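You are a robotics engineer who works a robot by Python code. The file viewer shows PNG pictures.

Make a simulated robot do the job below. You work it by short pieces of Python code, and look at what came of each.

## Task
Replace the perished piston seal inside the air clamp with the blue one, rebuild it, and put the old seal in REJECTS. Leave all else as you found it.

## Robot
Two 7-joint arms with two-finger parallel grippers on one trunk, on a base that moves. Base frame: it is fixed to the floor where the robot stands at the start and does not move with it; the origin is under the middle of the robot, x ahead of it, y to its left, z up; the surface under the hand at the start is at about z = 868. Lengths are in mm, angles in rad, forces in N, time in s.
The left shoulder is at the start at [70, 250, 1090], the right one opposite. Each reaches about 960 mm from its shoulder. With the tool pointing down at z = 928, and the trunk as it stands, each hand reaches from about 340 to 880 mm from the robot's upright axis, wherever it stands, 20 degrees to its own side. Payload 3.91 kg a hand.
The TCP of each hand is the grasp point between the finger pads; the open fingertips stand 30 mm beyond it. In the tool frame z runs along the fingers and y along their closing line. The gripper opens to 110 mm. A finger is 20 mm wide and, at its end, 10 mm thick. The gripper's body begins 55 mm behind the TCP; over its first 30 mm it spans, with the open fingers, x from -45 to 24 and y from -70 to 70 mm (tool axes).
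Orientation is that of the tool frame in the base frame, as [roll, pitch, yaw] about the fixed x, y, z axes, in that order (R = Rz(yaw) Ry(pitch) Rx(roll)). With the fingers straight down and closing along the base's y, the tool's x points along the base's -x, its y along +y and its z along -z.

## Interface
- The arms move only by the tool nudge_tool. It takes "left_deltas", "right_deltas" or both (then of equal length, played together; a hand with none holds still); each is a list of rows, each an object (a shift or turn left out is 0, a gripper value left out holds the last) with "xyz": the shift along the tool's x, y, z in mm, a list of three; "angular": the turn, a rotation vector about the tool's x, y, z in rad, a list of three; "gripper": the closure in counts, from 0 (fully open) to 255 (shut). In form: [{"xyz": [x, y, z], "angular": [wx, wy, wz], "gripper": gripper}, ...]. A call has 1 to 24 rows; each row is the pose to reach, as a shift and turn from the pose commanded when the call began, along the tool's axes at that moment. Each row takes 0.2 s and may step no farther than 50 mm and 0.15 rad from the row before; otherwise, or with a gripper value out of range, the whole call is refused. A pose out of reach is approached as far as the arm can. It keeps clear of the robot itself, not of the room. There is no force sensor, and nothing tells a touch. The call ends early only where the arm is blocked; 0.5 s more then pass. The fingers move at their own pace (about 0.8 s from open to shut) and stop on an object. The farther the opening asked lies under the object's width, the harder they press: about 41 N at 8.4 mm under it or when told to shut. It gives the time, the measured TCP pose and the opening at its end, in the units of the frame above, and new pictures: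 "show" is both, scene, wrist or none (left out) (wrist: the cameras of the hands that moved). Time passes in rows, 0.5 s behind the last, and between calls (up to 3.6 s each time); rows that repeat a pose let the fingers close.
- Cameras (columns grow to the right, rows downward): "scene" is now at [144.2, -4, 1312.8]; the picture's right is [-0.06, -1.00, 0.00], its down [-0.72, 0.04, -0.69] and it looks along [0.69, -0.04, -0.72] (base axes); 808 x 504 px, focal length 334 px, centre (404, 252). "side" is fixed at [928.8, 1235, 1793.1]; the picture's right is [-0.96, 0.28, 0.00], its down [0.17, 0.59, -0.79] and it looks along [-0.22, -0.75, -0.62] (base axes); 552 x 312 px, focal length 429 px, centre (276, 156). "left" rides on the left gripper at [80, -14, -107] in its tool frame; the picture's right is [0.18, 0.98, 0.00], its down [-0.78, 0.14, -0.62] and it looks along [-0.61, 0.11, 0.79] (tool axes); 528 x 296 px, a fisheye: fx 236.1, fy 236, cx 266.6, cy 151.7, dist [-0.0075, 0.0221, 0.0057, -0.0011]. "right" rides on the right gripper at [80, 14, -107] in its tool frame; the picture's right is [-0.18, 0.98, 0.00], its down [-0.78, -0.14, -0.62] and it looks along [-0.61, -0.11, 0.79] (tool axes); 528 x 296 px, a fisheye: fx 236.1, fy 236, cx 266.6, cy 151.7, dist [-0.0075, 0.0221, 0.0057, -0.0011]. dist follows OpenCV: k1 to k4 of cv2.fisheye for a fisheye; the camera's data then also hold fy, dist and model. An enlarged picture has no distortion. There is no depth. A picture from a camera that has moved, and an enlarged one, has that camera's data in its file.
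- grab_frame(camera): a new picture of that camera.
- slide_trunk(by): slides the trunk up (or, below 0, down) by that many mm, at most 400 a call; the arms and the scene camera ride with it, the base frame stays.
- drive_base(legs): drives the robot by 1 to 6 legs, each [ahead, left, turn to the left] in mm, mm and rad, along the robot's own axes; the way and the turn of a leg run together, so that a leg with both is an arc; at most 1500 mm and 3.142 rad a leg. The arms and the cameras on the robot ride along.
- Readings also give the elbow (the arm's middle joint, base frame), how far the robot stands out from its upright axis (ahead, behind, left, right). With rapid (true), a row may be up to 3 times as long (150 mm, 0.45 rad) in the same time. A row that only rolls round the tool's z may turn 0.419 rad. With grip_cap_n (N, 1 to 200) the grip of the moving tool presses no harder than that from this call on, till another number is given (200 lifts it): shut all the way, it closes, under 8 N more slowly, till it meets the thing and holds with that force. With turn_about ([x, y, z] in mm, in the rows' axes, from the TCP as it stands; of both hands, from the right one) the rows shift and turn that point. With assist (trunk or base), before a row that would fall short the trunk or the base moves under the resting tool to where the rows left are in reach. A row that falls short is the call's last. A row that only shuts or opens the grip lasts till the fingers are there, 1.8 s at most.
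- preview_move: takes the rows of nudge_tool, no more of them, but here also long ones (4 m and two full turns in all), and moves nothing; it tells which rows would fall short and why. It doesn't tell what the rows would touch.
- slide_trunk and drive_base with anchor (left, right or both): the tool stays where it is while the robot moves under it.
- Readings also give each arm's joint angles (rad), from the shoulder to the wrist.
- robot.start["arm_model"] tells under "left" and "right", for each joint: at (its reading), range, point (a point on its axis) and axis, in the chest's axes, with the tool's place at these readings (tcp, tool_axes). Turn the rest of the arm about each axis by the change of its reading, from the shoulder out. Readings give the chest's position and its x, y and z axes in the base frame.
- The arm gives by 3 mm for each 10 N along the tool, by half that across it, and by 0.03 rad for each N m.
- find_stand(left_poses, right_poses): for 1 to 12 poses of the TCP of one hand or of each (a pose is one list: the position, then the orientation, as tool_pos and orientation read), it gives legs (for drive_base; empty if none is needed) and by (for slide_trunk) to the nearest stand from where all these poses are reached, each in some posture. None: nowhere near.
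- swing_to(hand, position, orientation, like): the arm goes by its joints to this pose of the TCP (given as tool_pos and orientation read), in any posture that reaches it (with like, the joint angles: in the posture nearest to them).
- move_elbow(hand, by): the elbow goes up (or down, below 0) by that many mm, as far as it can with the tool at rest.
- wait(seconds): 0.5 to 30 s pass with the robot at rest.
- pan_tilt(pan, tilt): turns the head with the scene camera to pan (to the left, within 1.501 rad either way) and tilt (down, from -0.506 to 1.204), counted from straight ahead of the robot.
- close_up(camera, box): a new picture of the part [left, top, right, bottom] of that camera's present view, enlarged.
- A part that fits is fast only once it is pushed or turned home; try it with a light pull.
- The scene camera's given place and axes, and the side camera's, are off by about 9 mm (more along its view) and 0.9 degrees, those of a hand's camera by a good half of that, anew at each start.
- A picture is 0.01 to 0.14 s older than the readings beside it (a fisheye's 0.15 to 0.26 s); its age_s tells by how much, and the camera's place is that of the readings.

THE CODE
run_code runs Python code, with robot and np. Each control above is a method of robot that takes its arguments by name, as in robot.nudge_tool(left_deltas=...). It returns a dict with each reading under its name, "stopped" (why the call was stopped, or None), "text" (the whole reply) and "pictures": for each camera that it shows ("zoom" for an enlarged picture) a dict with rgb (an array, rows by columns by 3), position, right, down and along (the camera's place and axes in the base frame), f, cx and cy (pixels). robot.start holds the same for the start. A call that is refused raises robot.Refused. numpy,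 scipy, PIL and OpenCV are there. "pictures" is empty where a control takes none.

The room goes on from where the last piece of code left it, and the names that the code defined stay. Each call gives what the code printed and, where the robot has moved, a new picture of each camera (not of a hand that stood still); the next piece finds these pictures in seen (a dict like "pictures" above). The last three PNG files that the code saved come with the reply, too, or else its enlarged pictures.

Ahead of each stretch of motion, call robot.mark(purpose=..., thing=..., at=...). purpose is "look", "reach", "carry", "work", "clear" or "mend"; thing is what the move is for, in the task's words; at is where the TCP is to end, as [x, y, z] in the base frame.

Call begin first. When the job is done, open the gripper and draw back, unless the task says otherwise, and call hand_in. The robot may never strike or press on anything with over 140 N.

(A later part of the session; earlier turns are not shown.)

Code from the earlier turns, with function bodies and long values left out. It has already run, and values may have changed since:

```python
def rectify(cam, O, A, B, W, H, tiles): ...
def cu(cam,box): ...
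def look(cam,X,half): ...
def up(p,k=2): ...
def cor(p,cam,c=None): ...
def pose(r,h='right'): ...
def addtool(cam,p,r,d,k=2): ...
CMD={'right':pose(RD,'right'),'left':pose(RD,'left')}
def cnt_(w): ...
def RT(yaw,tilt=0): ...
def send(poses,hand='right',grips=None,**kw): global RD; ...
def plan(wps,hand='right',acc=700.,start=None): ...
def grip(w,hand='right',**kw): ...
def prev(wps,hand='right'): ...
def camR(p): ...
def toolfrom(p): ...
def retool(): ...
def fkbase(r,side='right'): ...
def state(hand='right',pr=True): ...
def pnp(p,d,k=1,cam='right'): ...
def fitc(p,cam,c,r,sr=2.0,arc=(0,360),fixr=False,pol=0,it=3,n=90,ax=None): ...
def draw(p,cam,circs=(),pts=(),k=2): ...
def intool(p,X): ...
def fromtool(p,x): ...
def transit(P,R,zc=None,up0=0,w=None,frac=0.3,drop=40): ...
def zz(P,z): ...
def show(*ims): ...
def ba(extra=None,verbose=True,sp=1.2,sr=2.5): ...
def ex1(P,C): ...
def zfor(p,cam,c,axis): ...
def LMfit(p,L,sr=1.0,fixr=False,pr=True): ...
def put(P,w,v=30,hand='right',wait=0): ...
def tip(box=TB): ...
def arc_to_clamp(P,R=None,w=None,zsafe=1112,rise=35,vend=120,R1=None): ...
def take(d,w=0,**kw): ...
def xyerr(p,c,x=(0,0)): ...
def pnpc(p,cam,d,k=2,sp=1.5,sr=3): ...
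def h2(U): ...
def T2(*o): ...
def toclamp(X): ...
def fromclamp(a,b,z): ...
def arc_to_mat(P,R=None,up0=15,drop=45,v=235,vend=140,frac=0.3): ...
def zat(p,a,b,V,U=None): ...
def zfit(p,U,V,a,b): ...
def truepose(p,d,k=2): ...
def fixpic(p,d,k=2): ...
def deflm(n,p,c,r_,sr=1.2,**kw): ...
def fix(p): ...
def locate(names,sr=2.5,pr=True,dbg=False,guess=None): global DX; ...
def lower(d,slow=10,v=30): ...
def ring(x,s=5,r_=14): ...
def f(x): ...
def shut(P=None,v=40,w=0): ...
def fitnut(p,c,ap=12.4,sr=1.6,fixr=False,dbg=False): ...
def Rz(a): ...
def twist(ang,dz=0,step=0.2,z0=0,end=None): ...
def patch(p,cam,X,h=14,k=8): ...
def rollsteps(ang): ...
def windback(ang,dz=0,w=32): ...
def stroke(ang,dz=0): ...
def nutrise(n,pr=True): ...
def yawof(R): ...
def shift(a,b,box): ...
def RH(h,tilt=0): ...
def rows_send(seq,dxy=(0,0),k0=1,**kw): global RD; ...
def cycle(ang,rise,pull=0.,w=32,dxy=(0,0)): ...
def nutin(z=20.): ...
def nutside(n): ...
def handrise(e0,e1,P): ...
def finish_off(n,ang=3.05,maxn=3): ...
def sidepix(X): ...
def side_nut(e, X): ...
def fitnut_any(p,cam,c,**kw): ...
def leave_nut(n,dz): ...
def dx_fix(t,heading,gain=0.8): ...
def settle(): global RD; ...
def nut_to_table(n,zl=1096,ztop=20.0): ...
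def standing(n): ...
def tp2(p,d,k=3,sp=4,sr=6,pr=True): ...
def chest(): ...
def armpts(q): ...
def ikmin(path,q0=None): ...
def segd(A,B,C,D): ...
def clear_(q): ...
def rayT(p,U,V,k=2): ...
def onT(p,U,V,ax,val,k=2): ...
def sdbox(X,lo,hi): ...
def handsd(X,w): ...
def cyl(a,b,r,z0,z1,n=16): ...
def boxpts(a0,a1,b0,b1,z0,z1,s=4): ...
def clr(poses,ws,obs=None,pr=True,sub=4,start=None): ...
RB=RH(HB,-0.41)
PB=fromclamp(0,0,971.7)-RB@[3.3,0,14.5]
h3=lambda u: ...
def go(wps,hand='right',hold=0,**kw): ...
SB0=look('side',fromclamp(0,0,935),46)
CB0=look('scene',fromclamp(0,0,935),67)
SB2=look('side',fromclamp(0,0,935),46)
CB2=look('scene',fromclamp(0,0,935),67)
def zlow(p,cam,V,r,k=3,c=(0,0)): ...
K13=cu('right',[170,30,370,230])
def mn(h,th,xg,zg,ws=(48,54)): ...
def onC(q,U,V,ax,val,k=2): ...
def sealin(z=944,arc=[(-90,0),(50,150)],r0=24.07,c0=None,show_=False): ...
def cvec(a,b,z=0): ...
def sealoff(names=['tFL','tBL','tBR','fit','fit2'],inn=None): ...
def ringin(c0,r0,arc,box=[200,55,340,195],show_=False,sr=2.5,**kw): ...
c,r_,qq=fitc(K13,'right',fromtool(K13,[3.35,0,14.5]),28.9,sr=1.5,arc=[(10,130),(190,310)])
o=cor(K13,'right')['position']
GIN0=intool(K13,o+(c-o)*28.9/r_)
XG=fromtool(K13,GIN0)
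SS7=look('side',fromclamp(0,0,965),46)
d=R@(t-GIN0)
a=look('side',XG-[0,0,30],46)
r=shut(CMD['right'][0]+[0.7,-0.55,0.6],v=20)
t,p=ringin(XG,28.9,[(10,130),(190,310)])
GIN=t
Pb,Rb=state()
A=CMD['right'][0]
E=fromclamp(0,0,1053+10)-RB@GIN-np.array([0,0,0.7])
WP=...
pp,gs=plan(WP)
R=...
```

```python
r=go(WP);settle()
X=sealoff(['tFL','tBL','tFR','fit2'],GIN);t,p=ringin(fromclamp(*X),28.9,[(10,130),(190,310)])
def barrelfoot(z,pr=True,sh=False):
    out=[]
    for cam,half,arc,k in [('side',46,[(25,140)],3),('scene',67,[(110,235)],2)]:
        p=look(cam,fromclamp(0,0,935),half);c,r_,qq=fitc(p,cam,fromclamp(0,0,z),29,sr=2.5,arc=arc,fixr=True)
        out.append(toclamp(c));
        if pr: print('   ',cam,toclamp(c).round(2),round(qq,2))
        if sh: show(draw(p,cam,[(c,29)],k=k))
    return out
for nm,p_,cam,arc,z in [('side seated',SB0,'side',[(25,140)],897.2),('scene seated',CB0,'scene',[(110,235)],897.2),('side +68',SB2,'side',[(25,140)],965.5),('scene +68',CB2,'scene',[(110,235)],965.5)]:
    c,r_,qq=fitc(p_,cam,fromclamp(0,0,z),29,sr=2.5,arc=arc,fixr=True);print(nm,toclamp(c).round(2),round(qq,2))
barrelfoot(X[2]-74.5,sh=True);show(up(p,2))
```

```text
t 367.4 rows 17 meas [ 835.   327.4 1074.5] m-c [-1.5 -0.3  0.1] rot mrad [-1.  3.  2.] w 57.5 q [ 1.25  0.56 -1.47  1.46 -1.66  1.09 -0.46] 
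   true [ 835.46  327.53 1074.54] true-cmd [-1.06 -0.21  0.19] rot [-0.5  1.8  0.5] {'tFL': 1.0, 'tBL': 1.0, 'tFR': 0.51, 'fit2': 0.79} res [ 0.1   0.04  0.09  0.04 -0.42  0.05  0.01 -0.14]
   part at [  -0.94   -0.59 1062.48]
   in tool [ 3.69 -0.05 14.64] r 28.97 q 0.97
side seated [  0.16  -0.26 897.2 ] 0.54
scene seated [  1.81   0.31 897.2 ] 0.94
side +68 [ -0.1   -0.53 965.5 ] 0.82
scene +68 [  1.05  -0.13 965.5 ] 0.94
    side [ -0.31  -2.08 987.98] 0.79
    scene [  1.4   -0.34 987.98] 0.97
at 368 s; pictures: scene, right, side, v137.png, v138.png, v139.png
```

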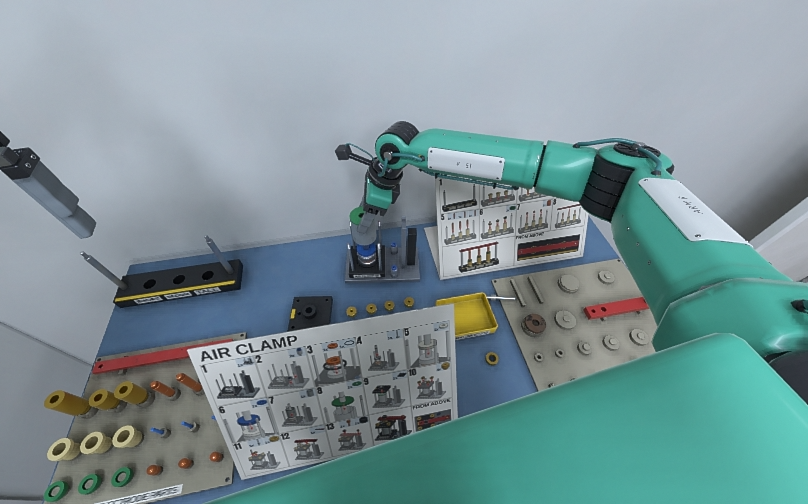

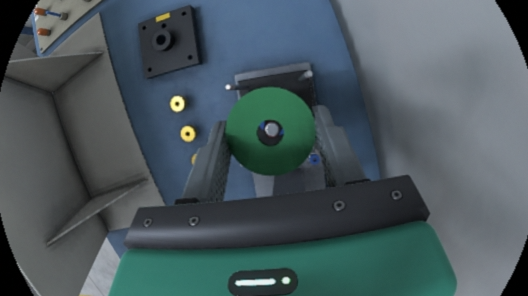

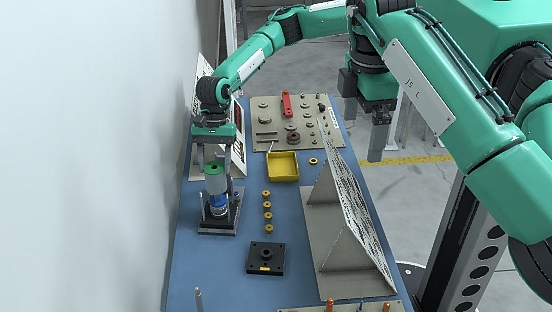

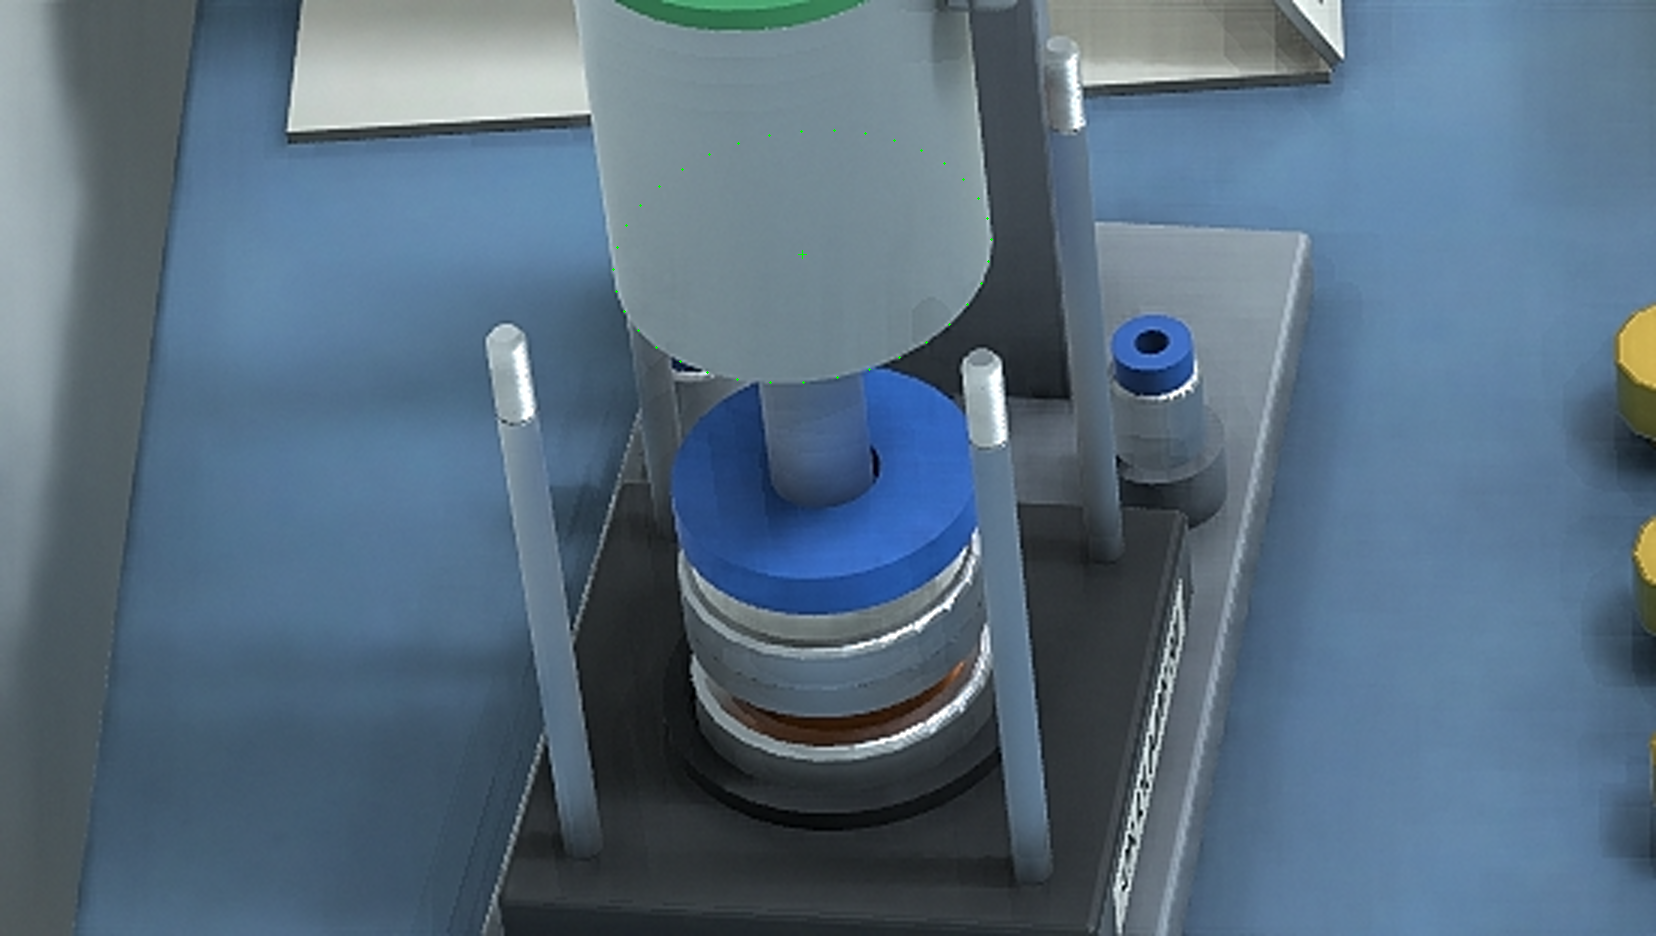

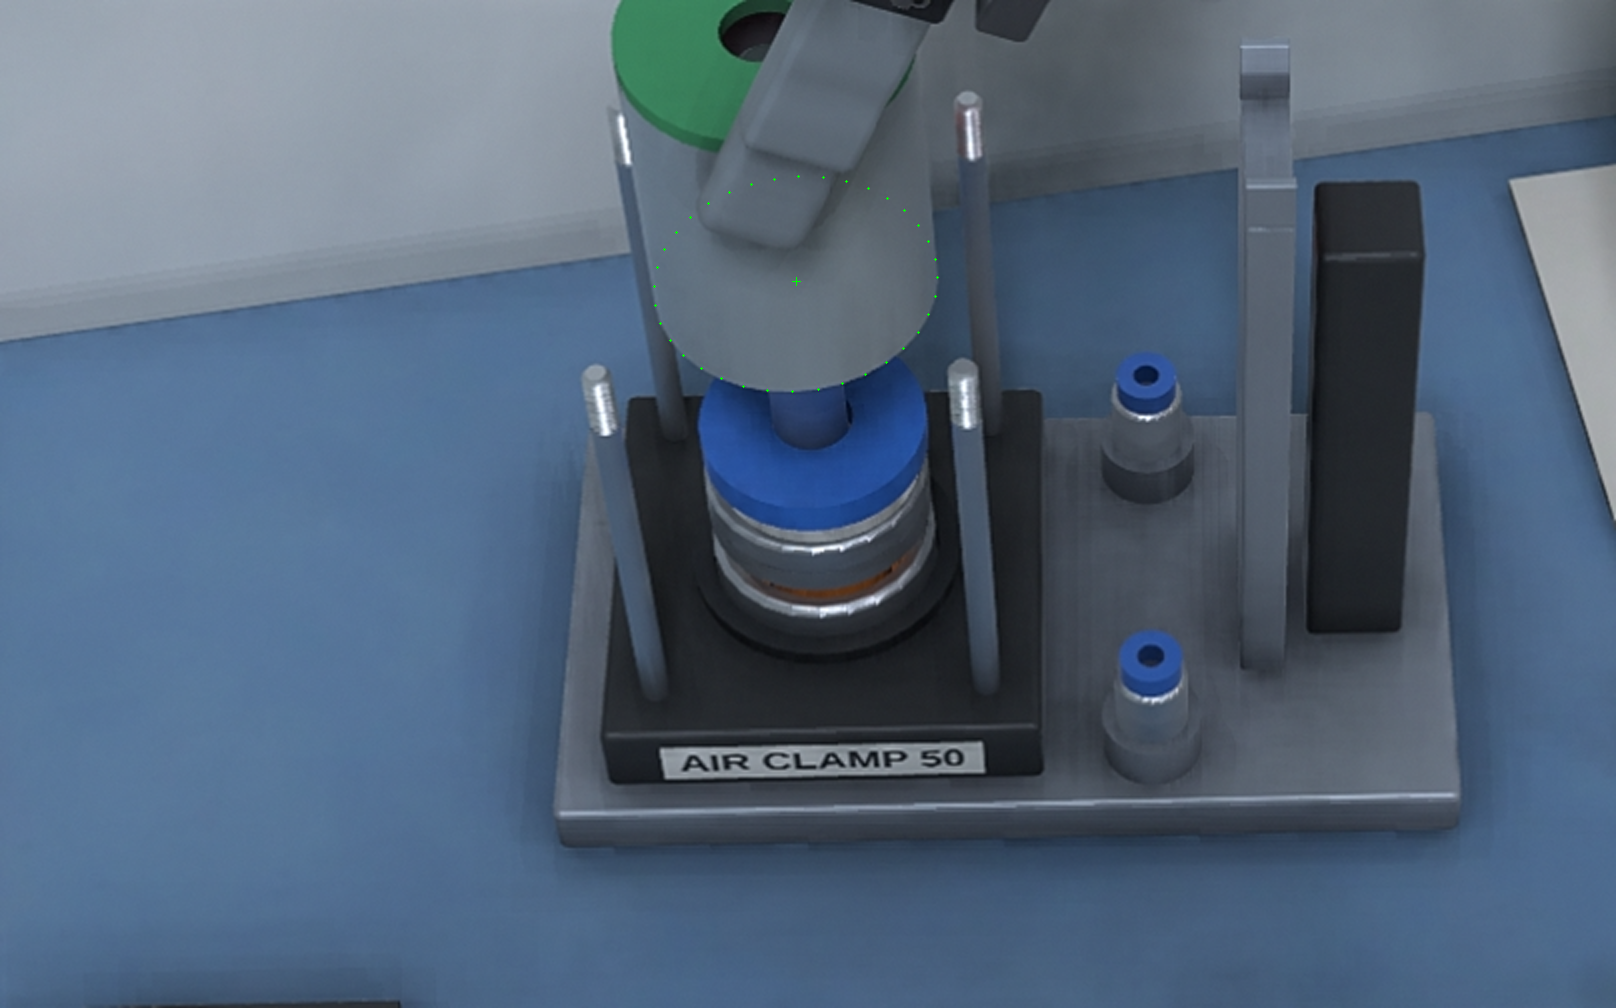

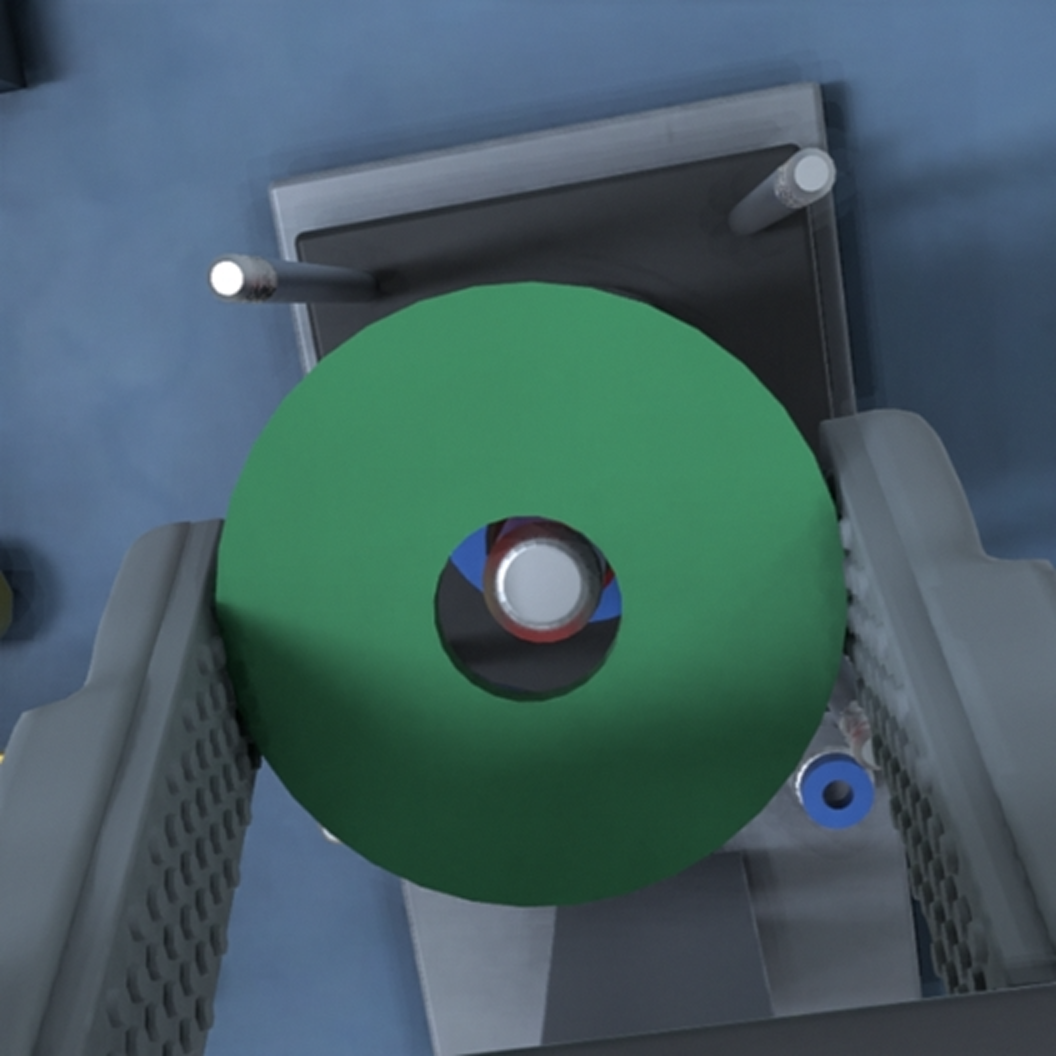

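```python
robot.mark(purpose='work',thing='barrel with its gasket',at=[float(x) for x in PB])
C0=CMD['right'][0]+cvec(1.05,0.55)
r=go([dict(P=C0+[0,0,-5],v=40,b=2),dict(P=C0+[0,0,-29.5],v=60)]);settle()
X=sealoff(['tFL','tBL','tFR','fit2'],GIN);t,p=ringin(fromclamp(*X),28.9,[(10,130),(190,310)])
barrelfoot(X[2]-74.5,sh=True);show(up(p,2))
for cam,half,arc in [('side',46,[(15,150)]),('scene',67,[(110,235)])]:
    p_=look(cam,fromclamp(0,0,935),half);c,r_,qq=fitc(p_,cam,fromclamp(0,0,936),24.07,sr=2,arc=arc,fixr=True);print('seal',cam,toclamp(c).round(2),round(qq,2))
    c,r_,qq=fitc({'side':SB2,'scene':CB2}[cam],cam,fromclamp(0,0,936),24.07,sr=2,arc=arc,fixr=True);print('old seal',cam,toclamp(c).round(2),round(qq,2))
```

```text
t 369.3 rows 4 meas [ 837.4  327.9 1043.7] m-c [-0.3  0.  -1.2] rot mrad [-1.  3.  0.] w 57.5 q [ 1.21  0.54 -1.48  1.41 -1.68  1.06 -0.49] 
   true [ 837.26  327.51 1044.48] true-cmd [-0.44 -0.37 -0.37] rot [0.1 2.9 1. ] {'tFL': 1.0, 'tBL': 1.0, 'tFR': 1.0, 'fit2': 0.84} res [-0.06 -0.04  0.05  0.09  0.01  0.01 -0.01 -0.05]
   part at [   0.73    0.04 1032.42]
   in tool [ 3.68 -0.07 14.67] r 28.97 q 1.0
    side [  1.15  -1.44 957.92] 0.82
    scene [  2.87   0.32 957.92] 0.94
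seal side [ -0.36   0.12 936.  ] 0.7
old seal side [ -0.     0.61 936.  ] 0.76
seal scene [  0.58  -0.38 936.  ] 0.84
old seal scene [  0.98   0.06 936.  ] 0.87
at 370 s; pictures: scene, right, side, v140.png, v141.png, v142.png
```

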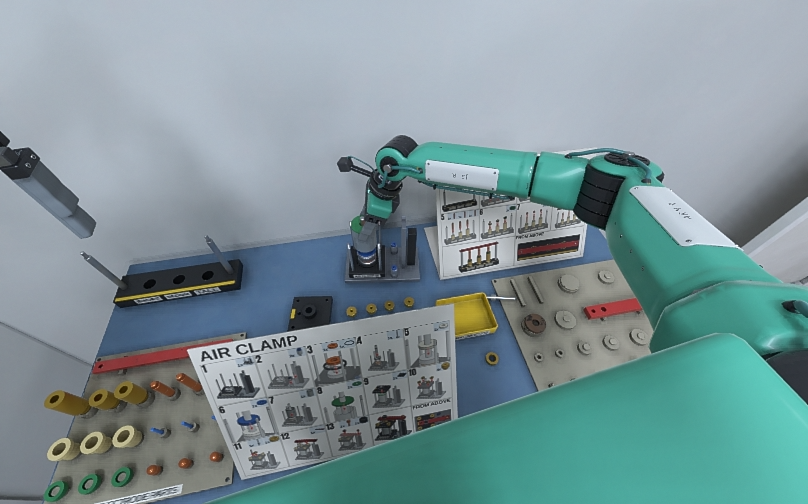

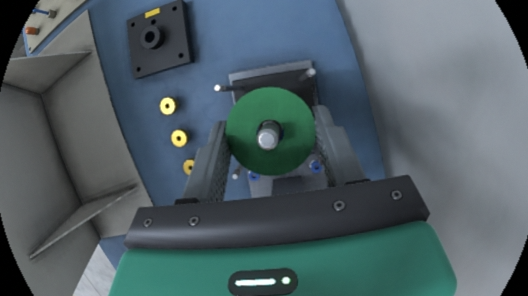

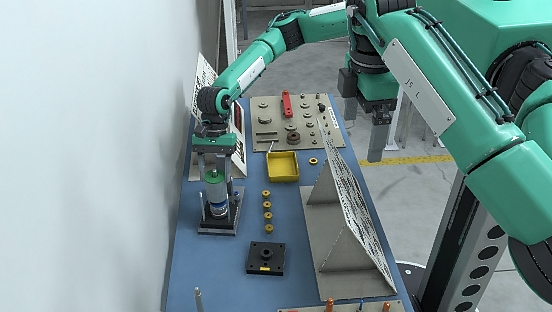

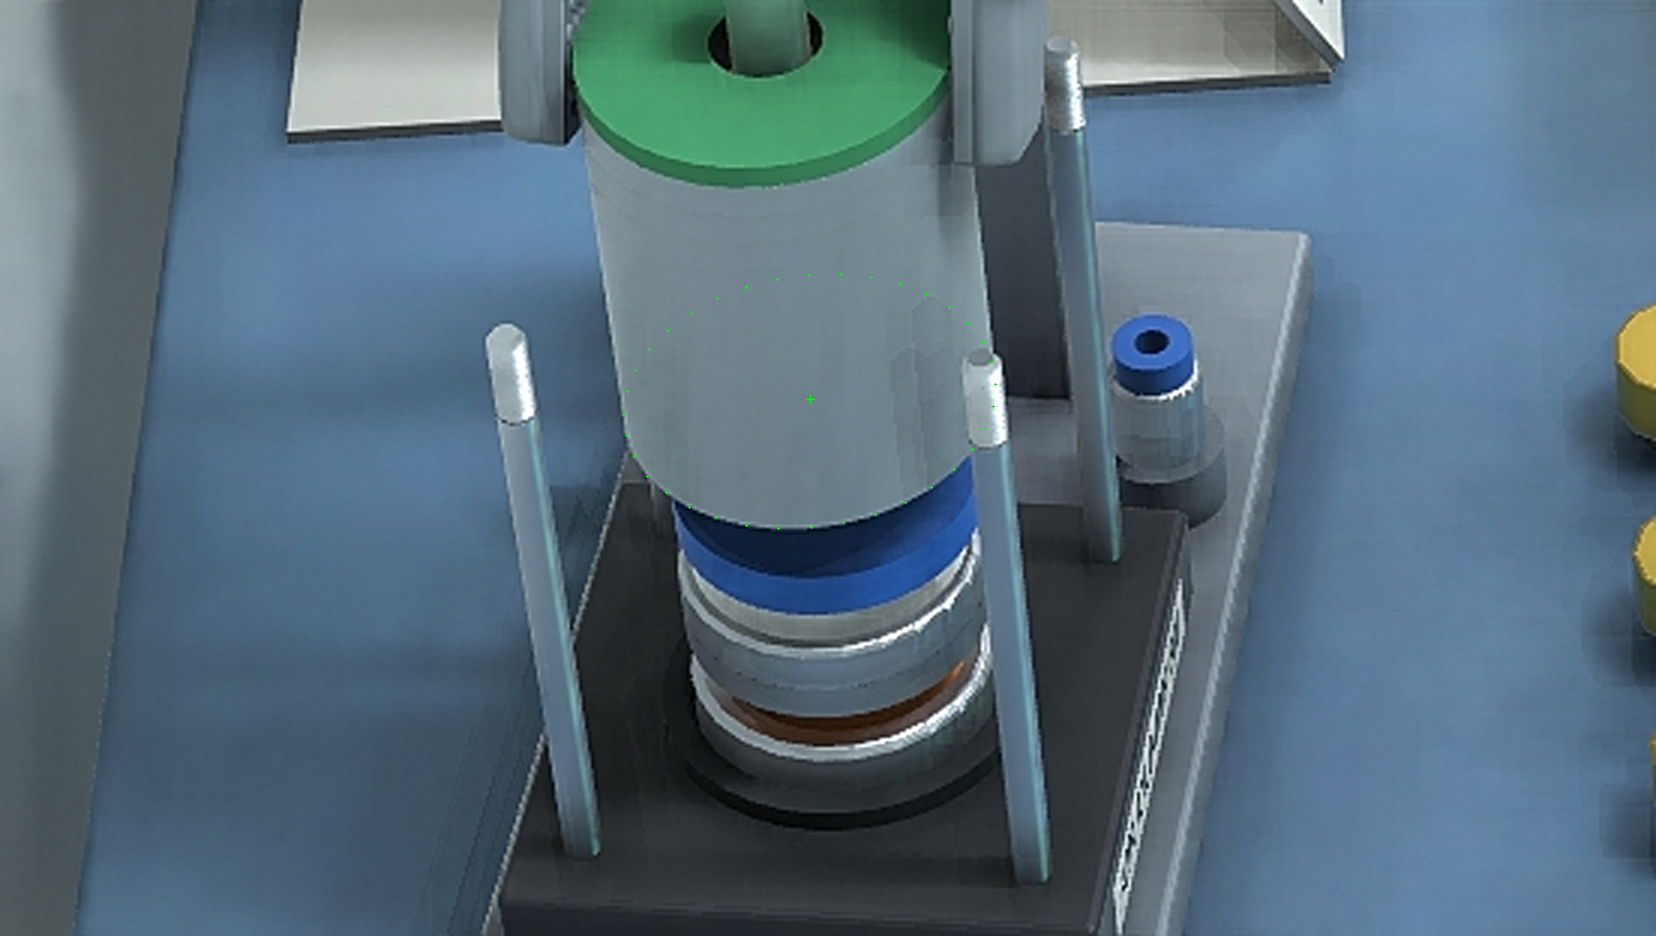

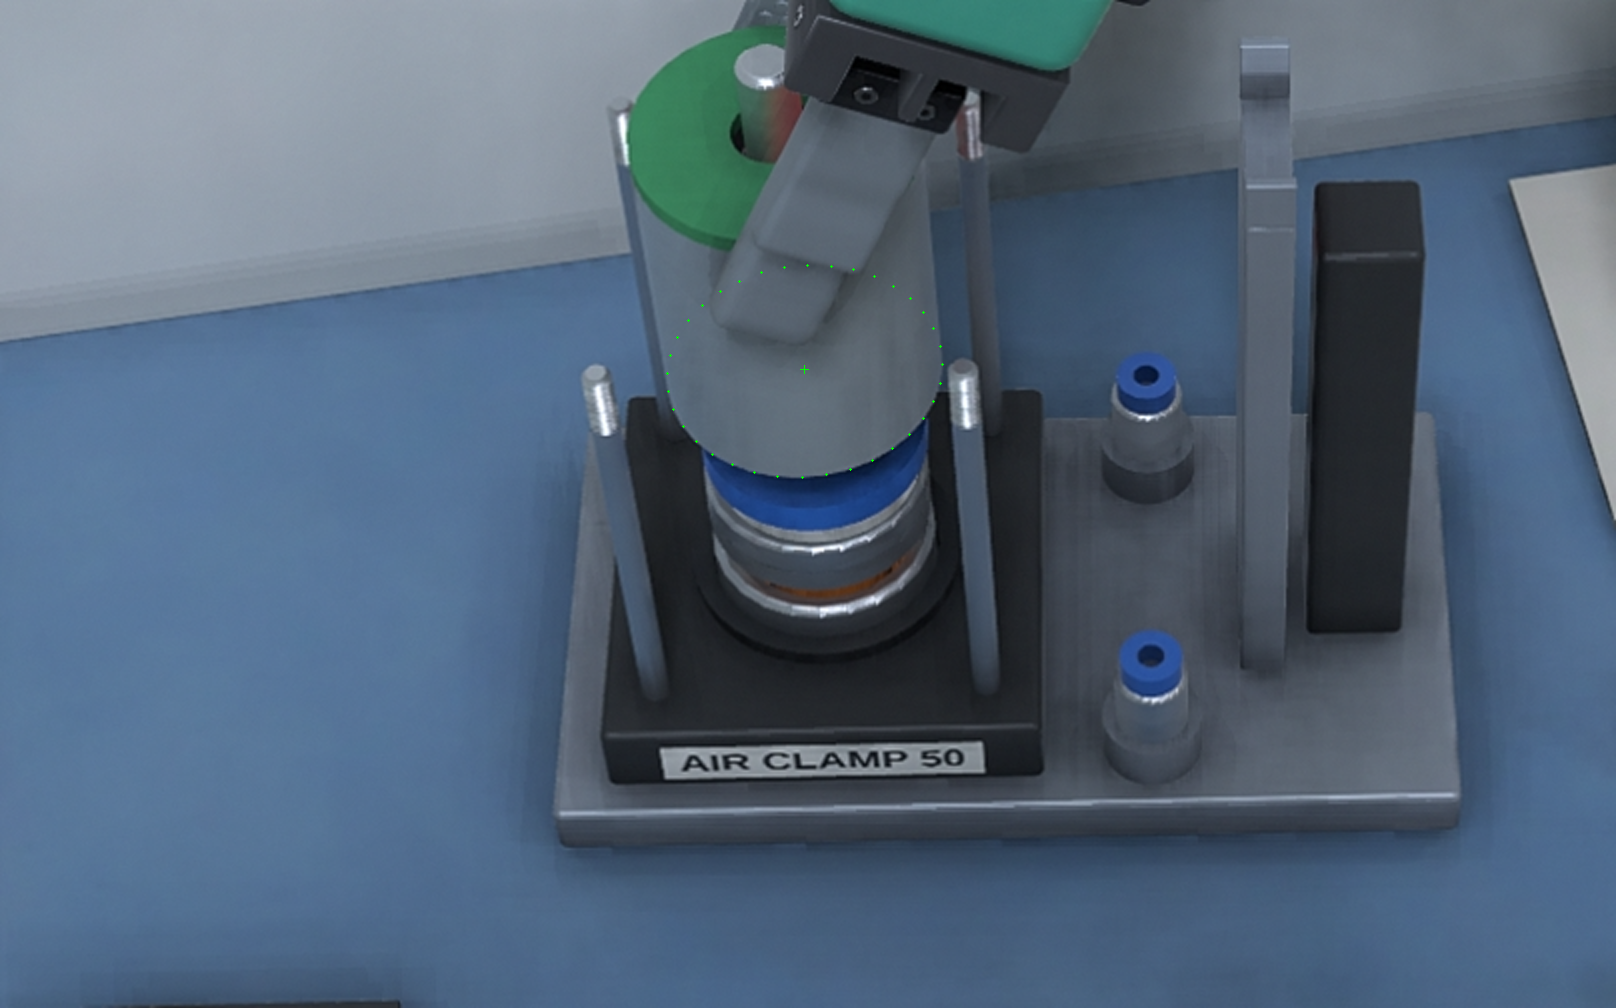

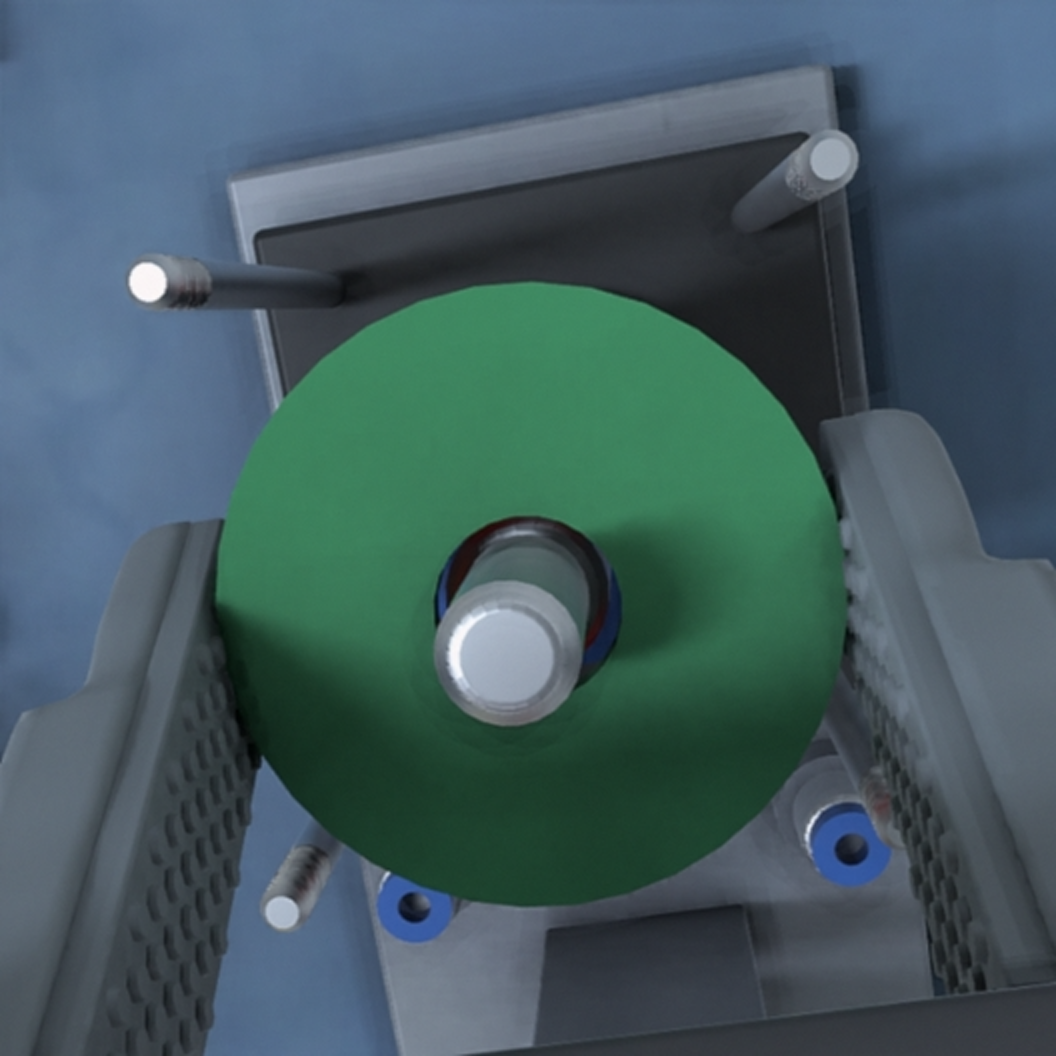

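```python
C0=CMD['right'][0]+cvec(-0.85,-0.2)
r=go([dict(P=C0+[0,0,-2.5],v=20,b=0.5),dict(P=C0+[0,0,-21],v=24)]);settle()
X=sealoff(['tFL','tBL','tFR','fit2'],GIN);t,p=ringin(fromclamp(*X),28.9,[(10,130),(190,310)])
barrelfoot(X[2]-73.5,sh=True);
```

```text
t 371.4 rows 6 meas [ 837.5  329.8 1023.8] m-c [ 0.7  1.8 -0.1] rot mrad [-1.  3.  2.] w 57.5 q [ 1.18  0.52 -1.49  1.39 -1.69  1.03 -0.51] 
   true [ 836.65  328.37 1023.16] true-cmd [-0.19  0.37 -0.69] rot [-0.5  2.5  1.7] {'tFL': 1.0, 'tBL': 1.0, 'tFR': 1.0, 'fit2': 0.74} res [-0.03 -0.04  0.07  0.09 -0.01  0.02 -0.04 -0.05]
   part at [  -0.15    0.61 1011.09]
   in tool [ 3.69 -0.06 14.68] r 28.91 q 0.98
    side [  0.13   0.18 937.59] 0.5
    scene [  0.55   0.18 937.59] 0.45
at 372 s; pictures: scene, right, side, v143.png, v144.png
```

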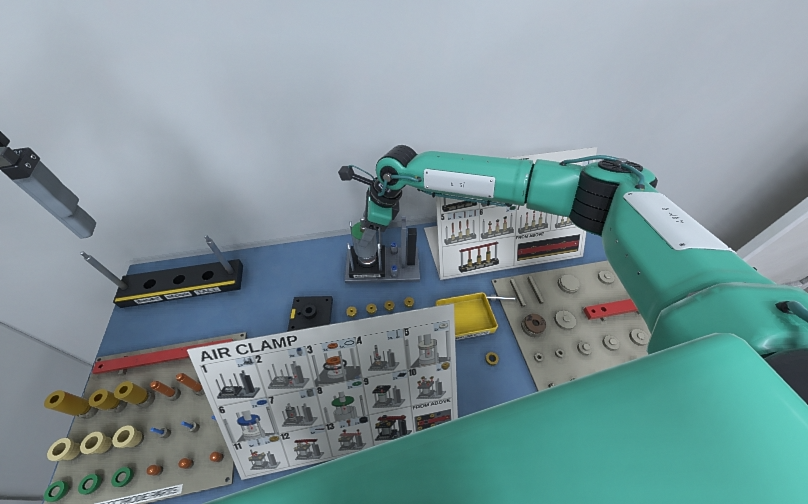

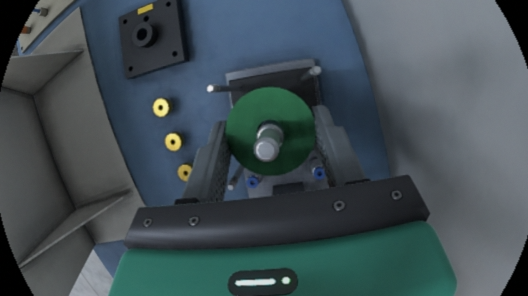

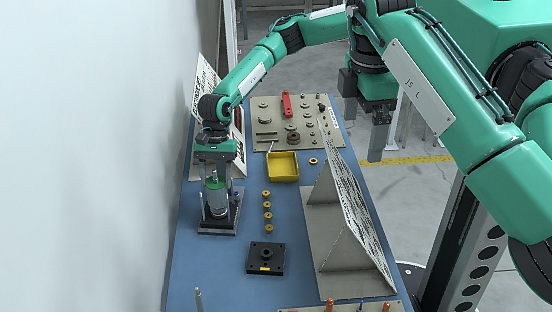

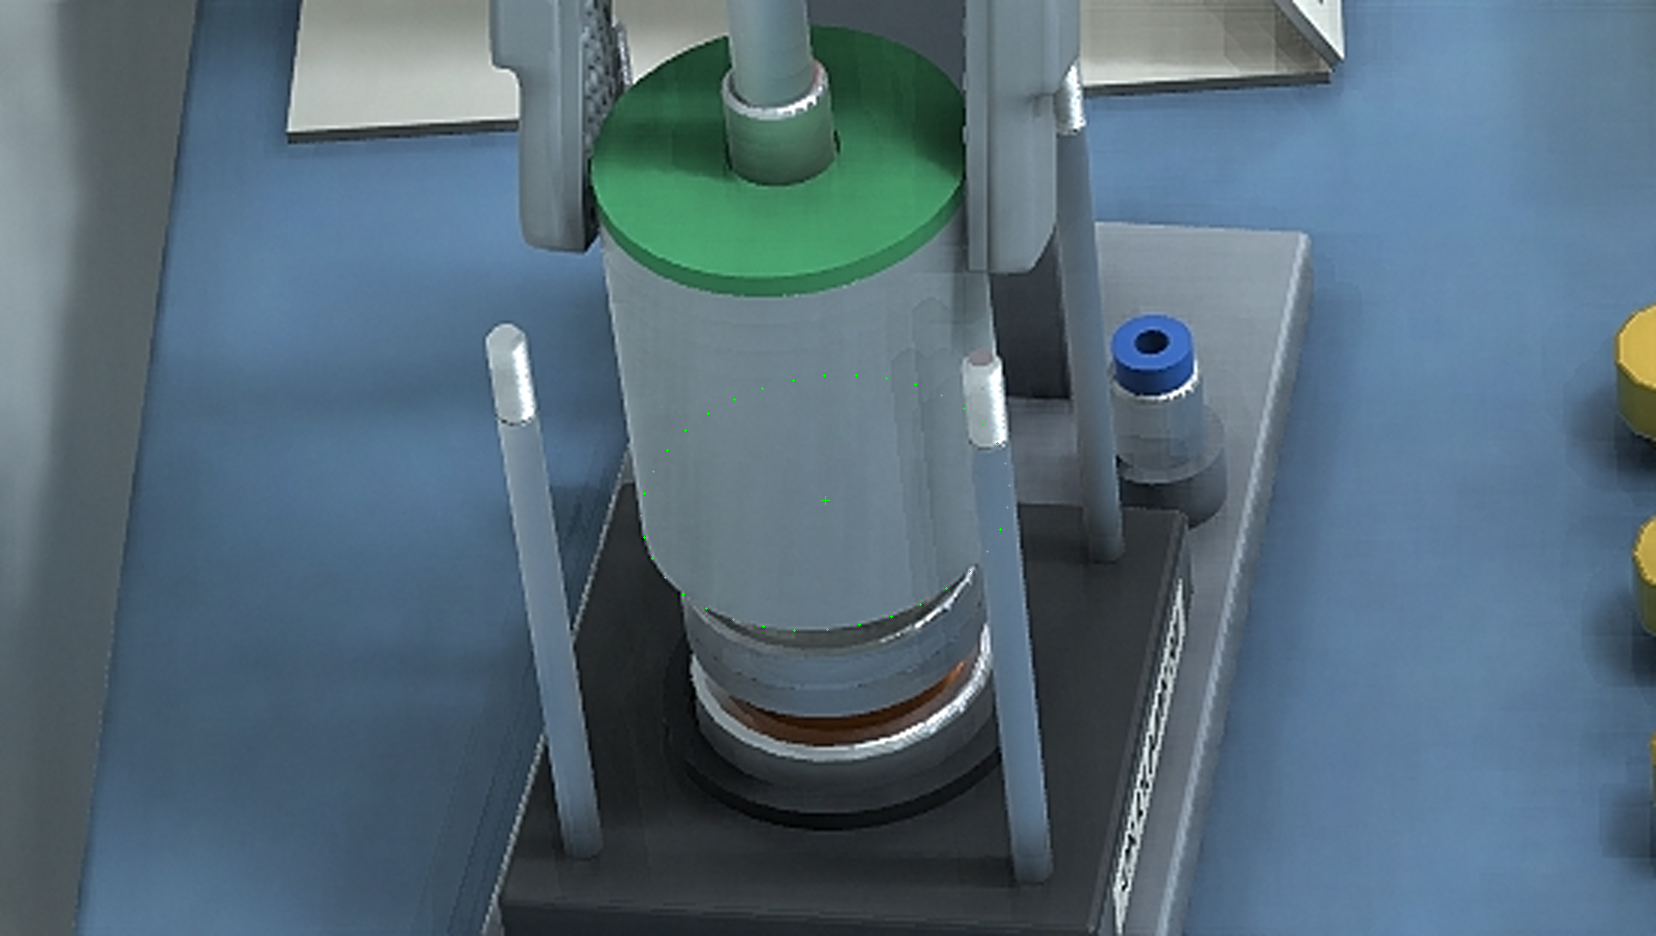

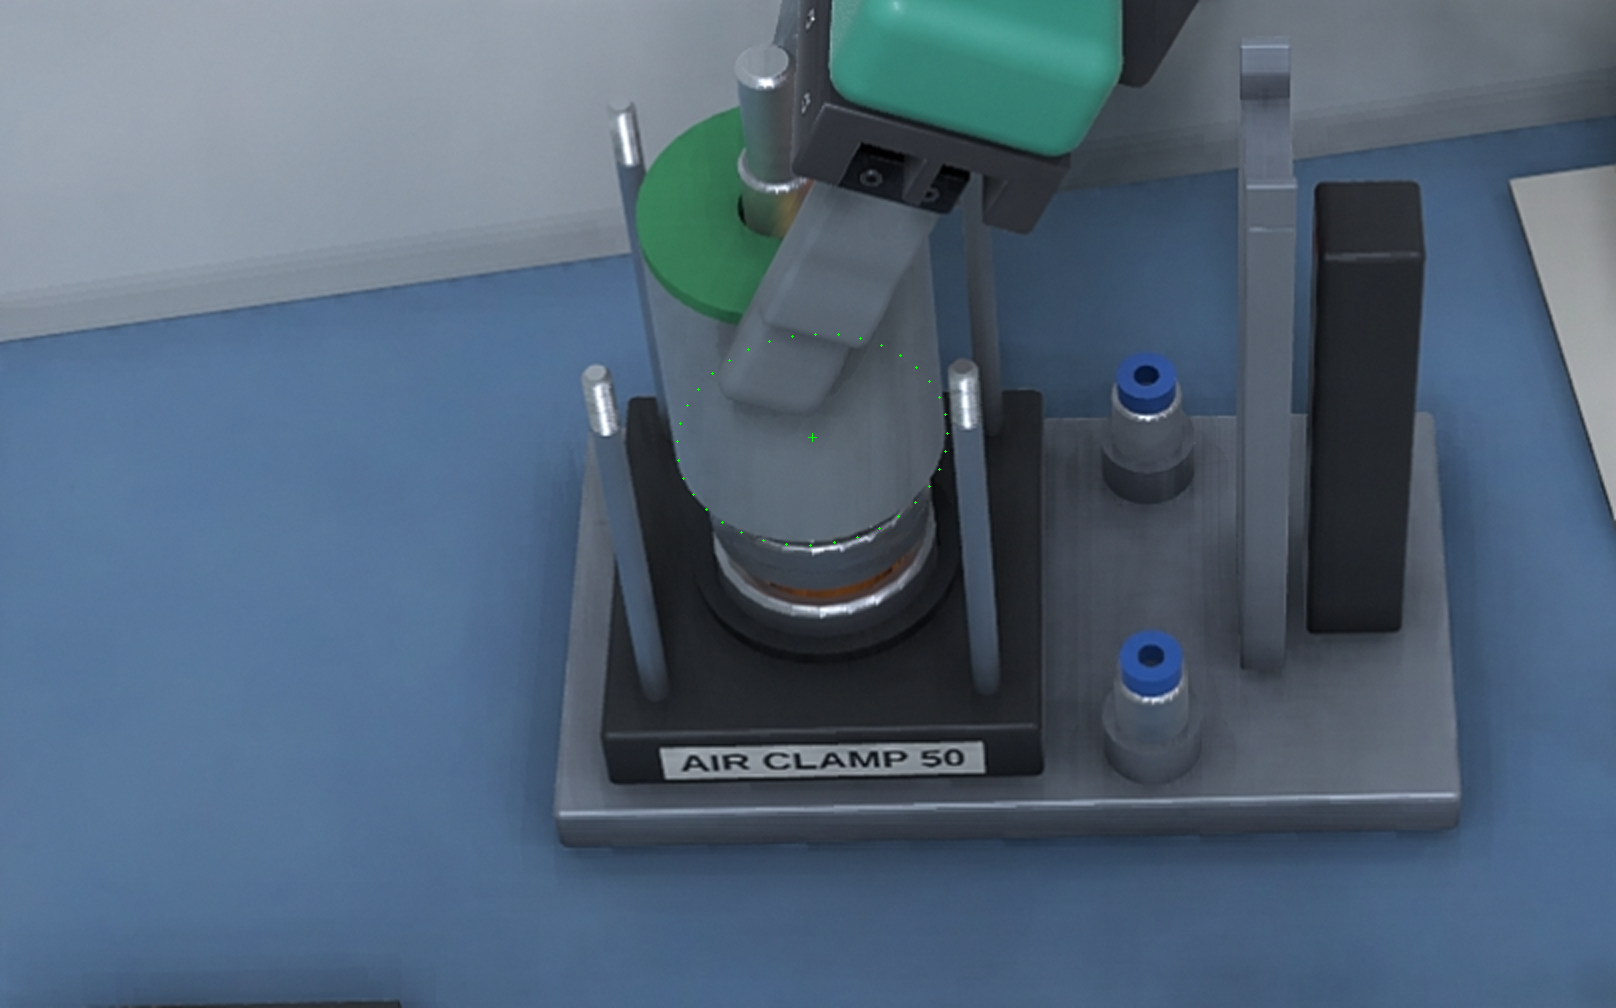

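```python
C0=CMD['right'][0]+cvec(0.1,-0.45)
r=go([dict(P=C0+[0,0,-14],v=26,b=1),dict(P=C0+[0,0,-27],v=36,b=1),dict(P=C0+[0,0,-37],v=20)])
z1=r['right_tool_pos'][2]-CMD['right'][0][2]
if z1<2.5:
    r=go([dict(P=C0+[0,0,-43.5],v=16)])
settle()
X=sealoff(['tFL','tBL'],GIN);t,p=ringin(fromclamp(*X),28.9,[(10,130)])
SB4=look('side',fromclamp(0,0,935),46);show(up(SB4,3));show(up(cu('right',[170,30,370,230]),2))
```

```text
t 374.0 rows 8 meas [836.6 329.  986.7] m-c [-0.2  1.5 -0.2] rot mrad [-1.  3.  2.] w 57.5 q [ 1.13  0.5  -1.5   1.33 -1.7   0.98 -0.54] 
t 374.9 rows 4 meas [836.2 328.  982.1] m-c [-0.6  0.5  1.7] rot mrad [1. 1. 2.] w 57.5 q [ 1.13  0.5  -1.5   1.32 -1.7   0.98 -0.55] 
   true [836.52 326.92 982.96] true-cmd [-0.24 -0.62  2.61] rot [-0.8  0.4  0.9] {'tFL': 1.0, 'tBL': 1.0} res [-0.01 -0.05  0.01  0.05]
   part at [  0.29  -0.78 970.9 ]
   in tool [ 3.74 -0.03 14.53] r 28.91 q 1.0
at 375 s; pictures: scene, right, side, v145.png, v146.png
```

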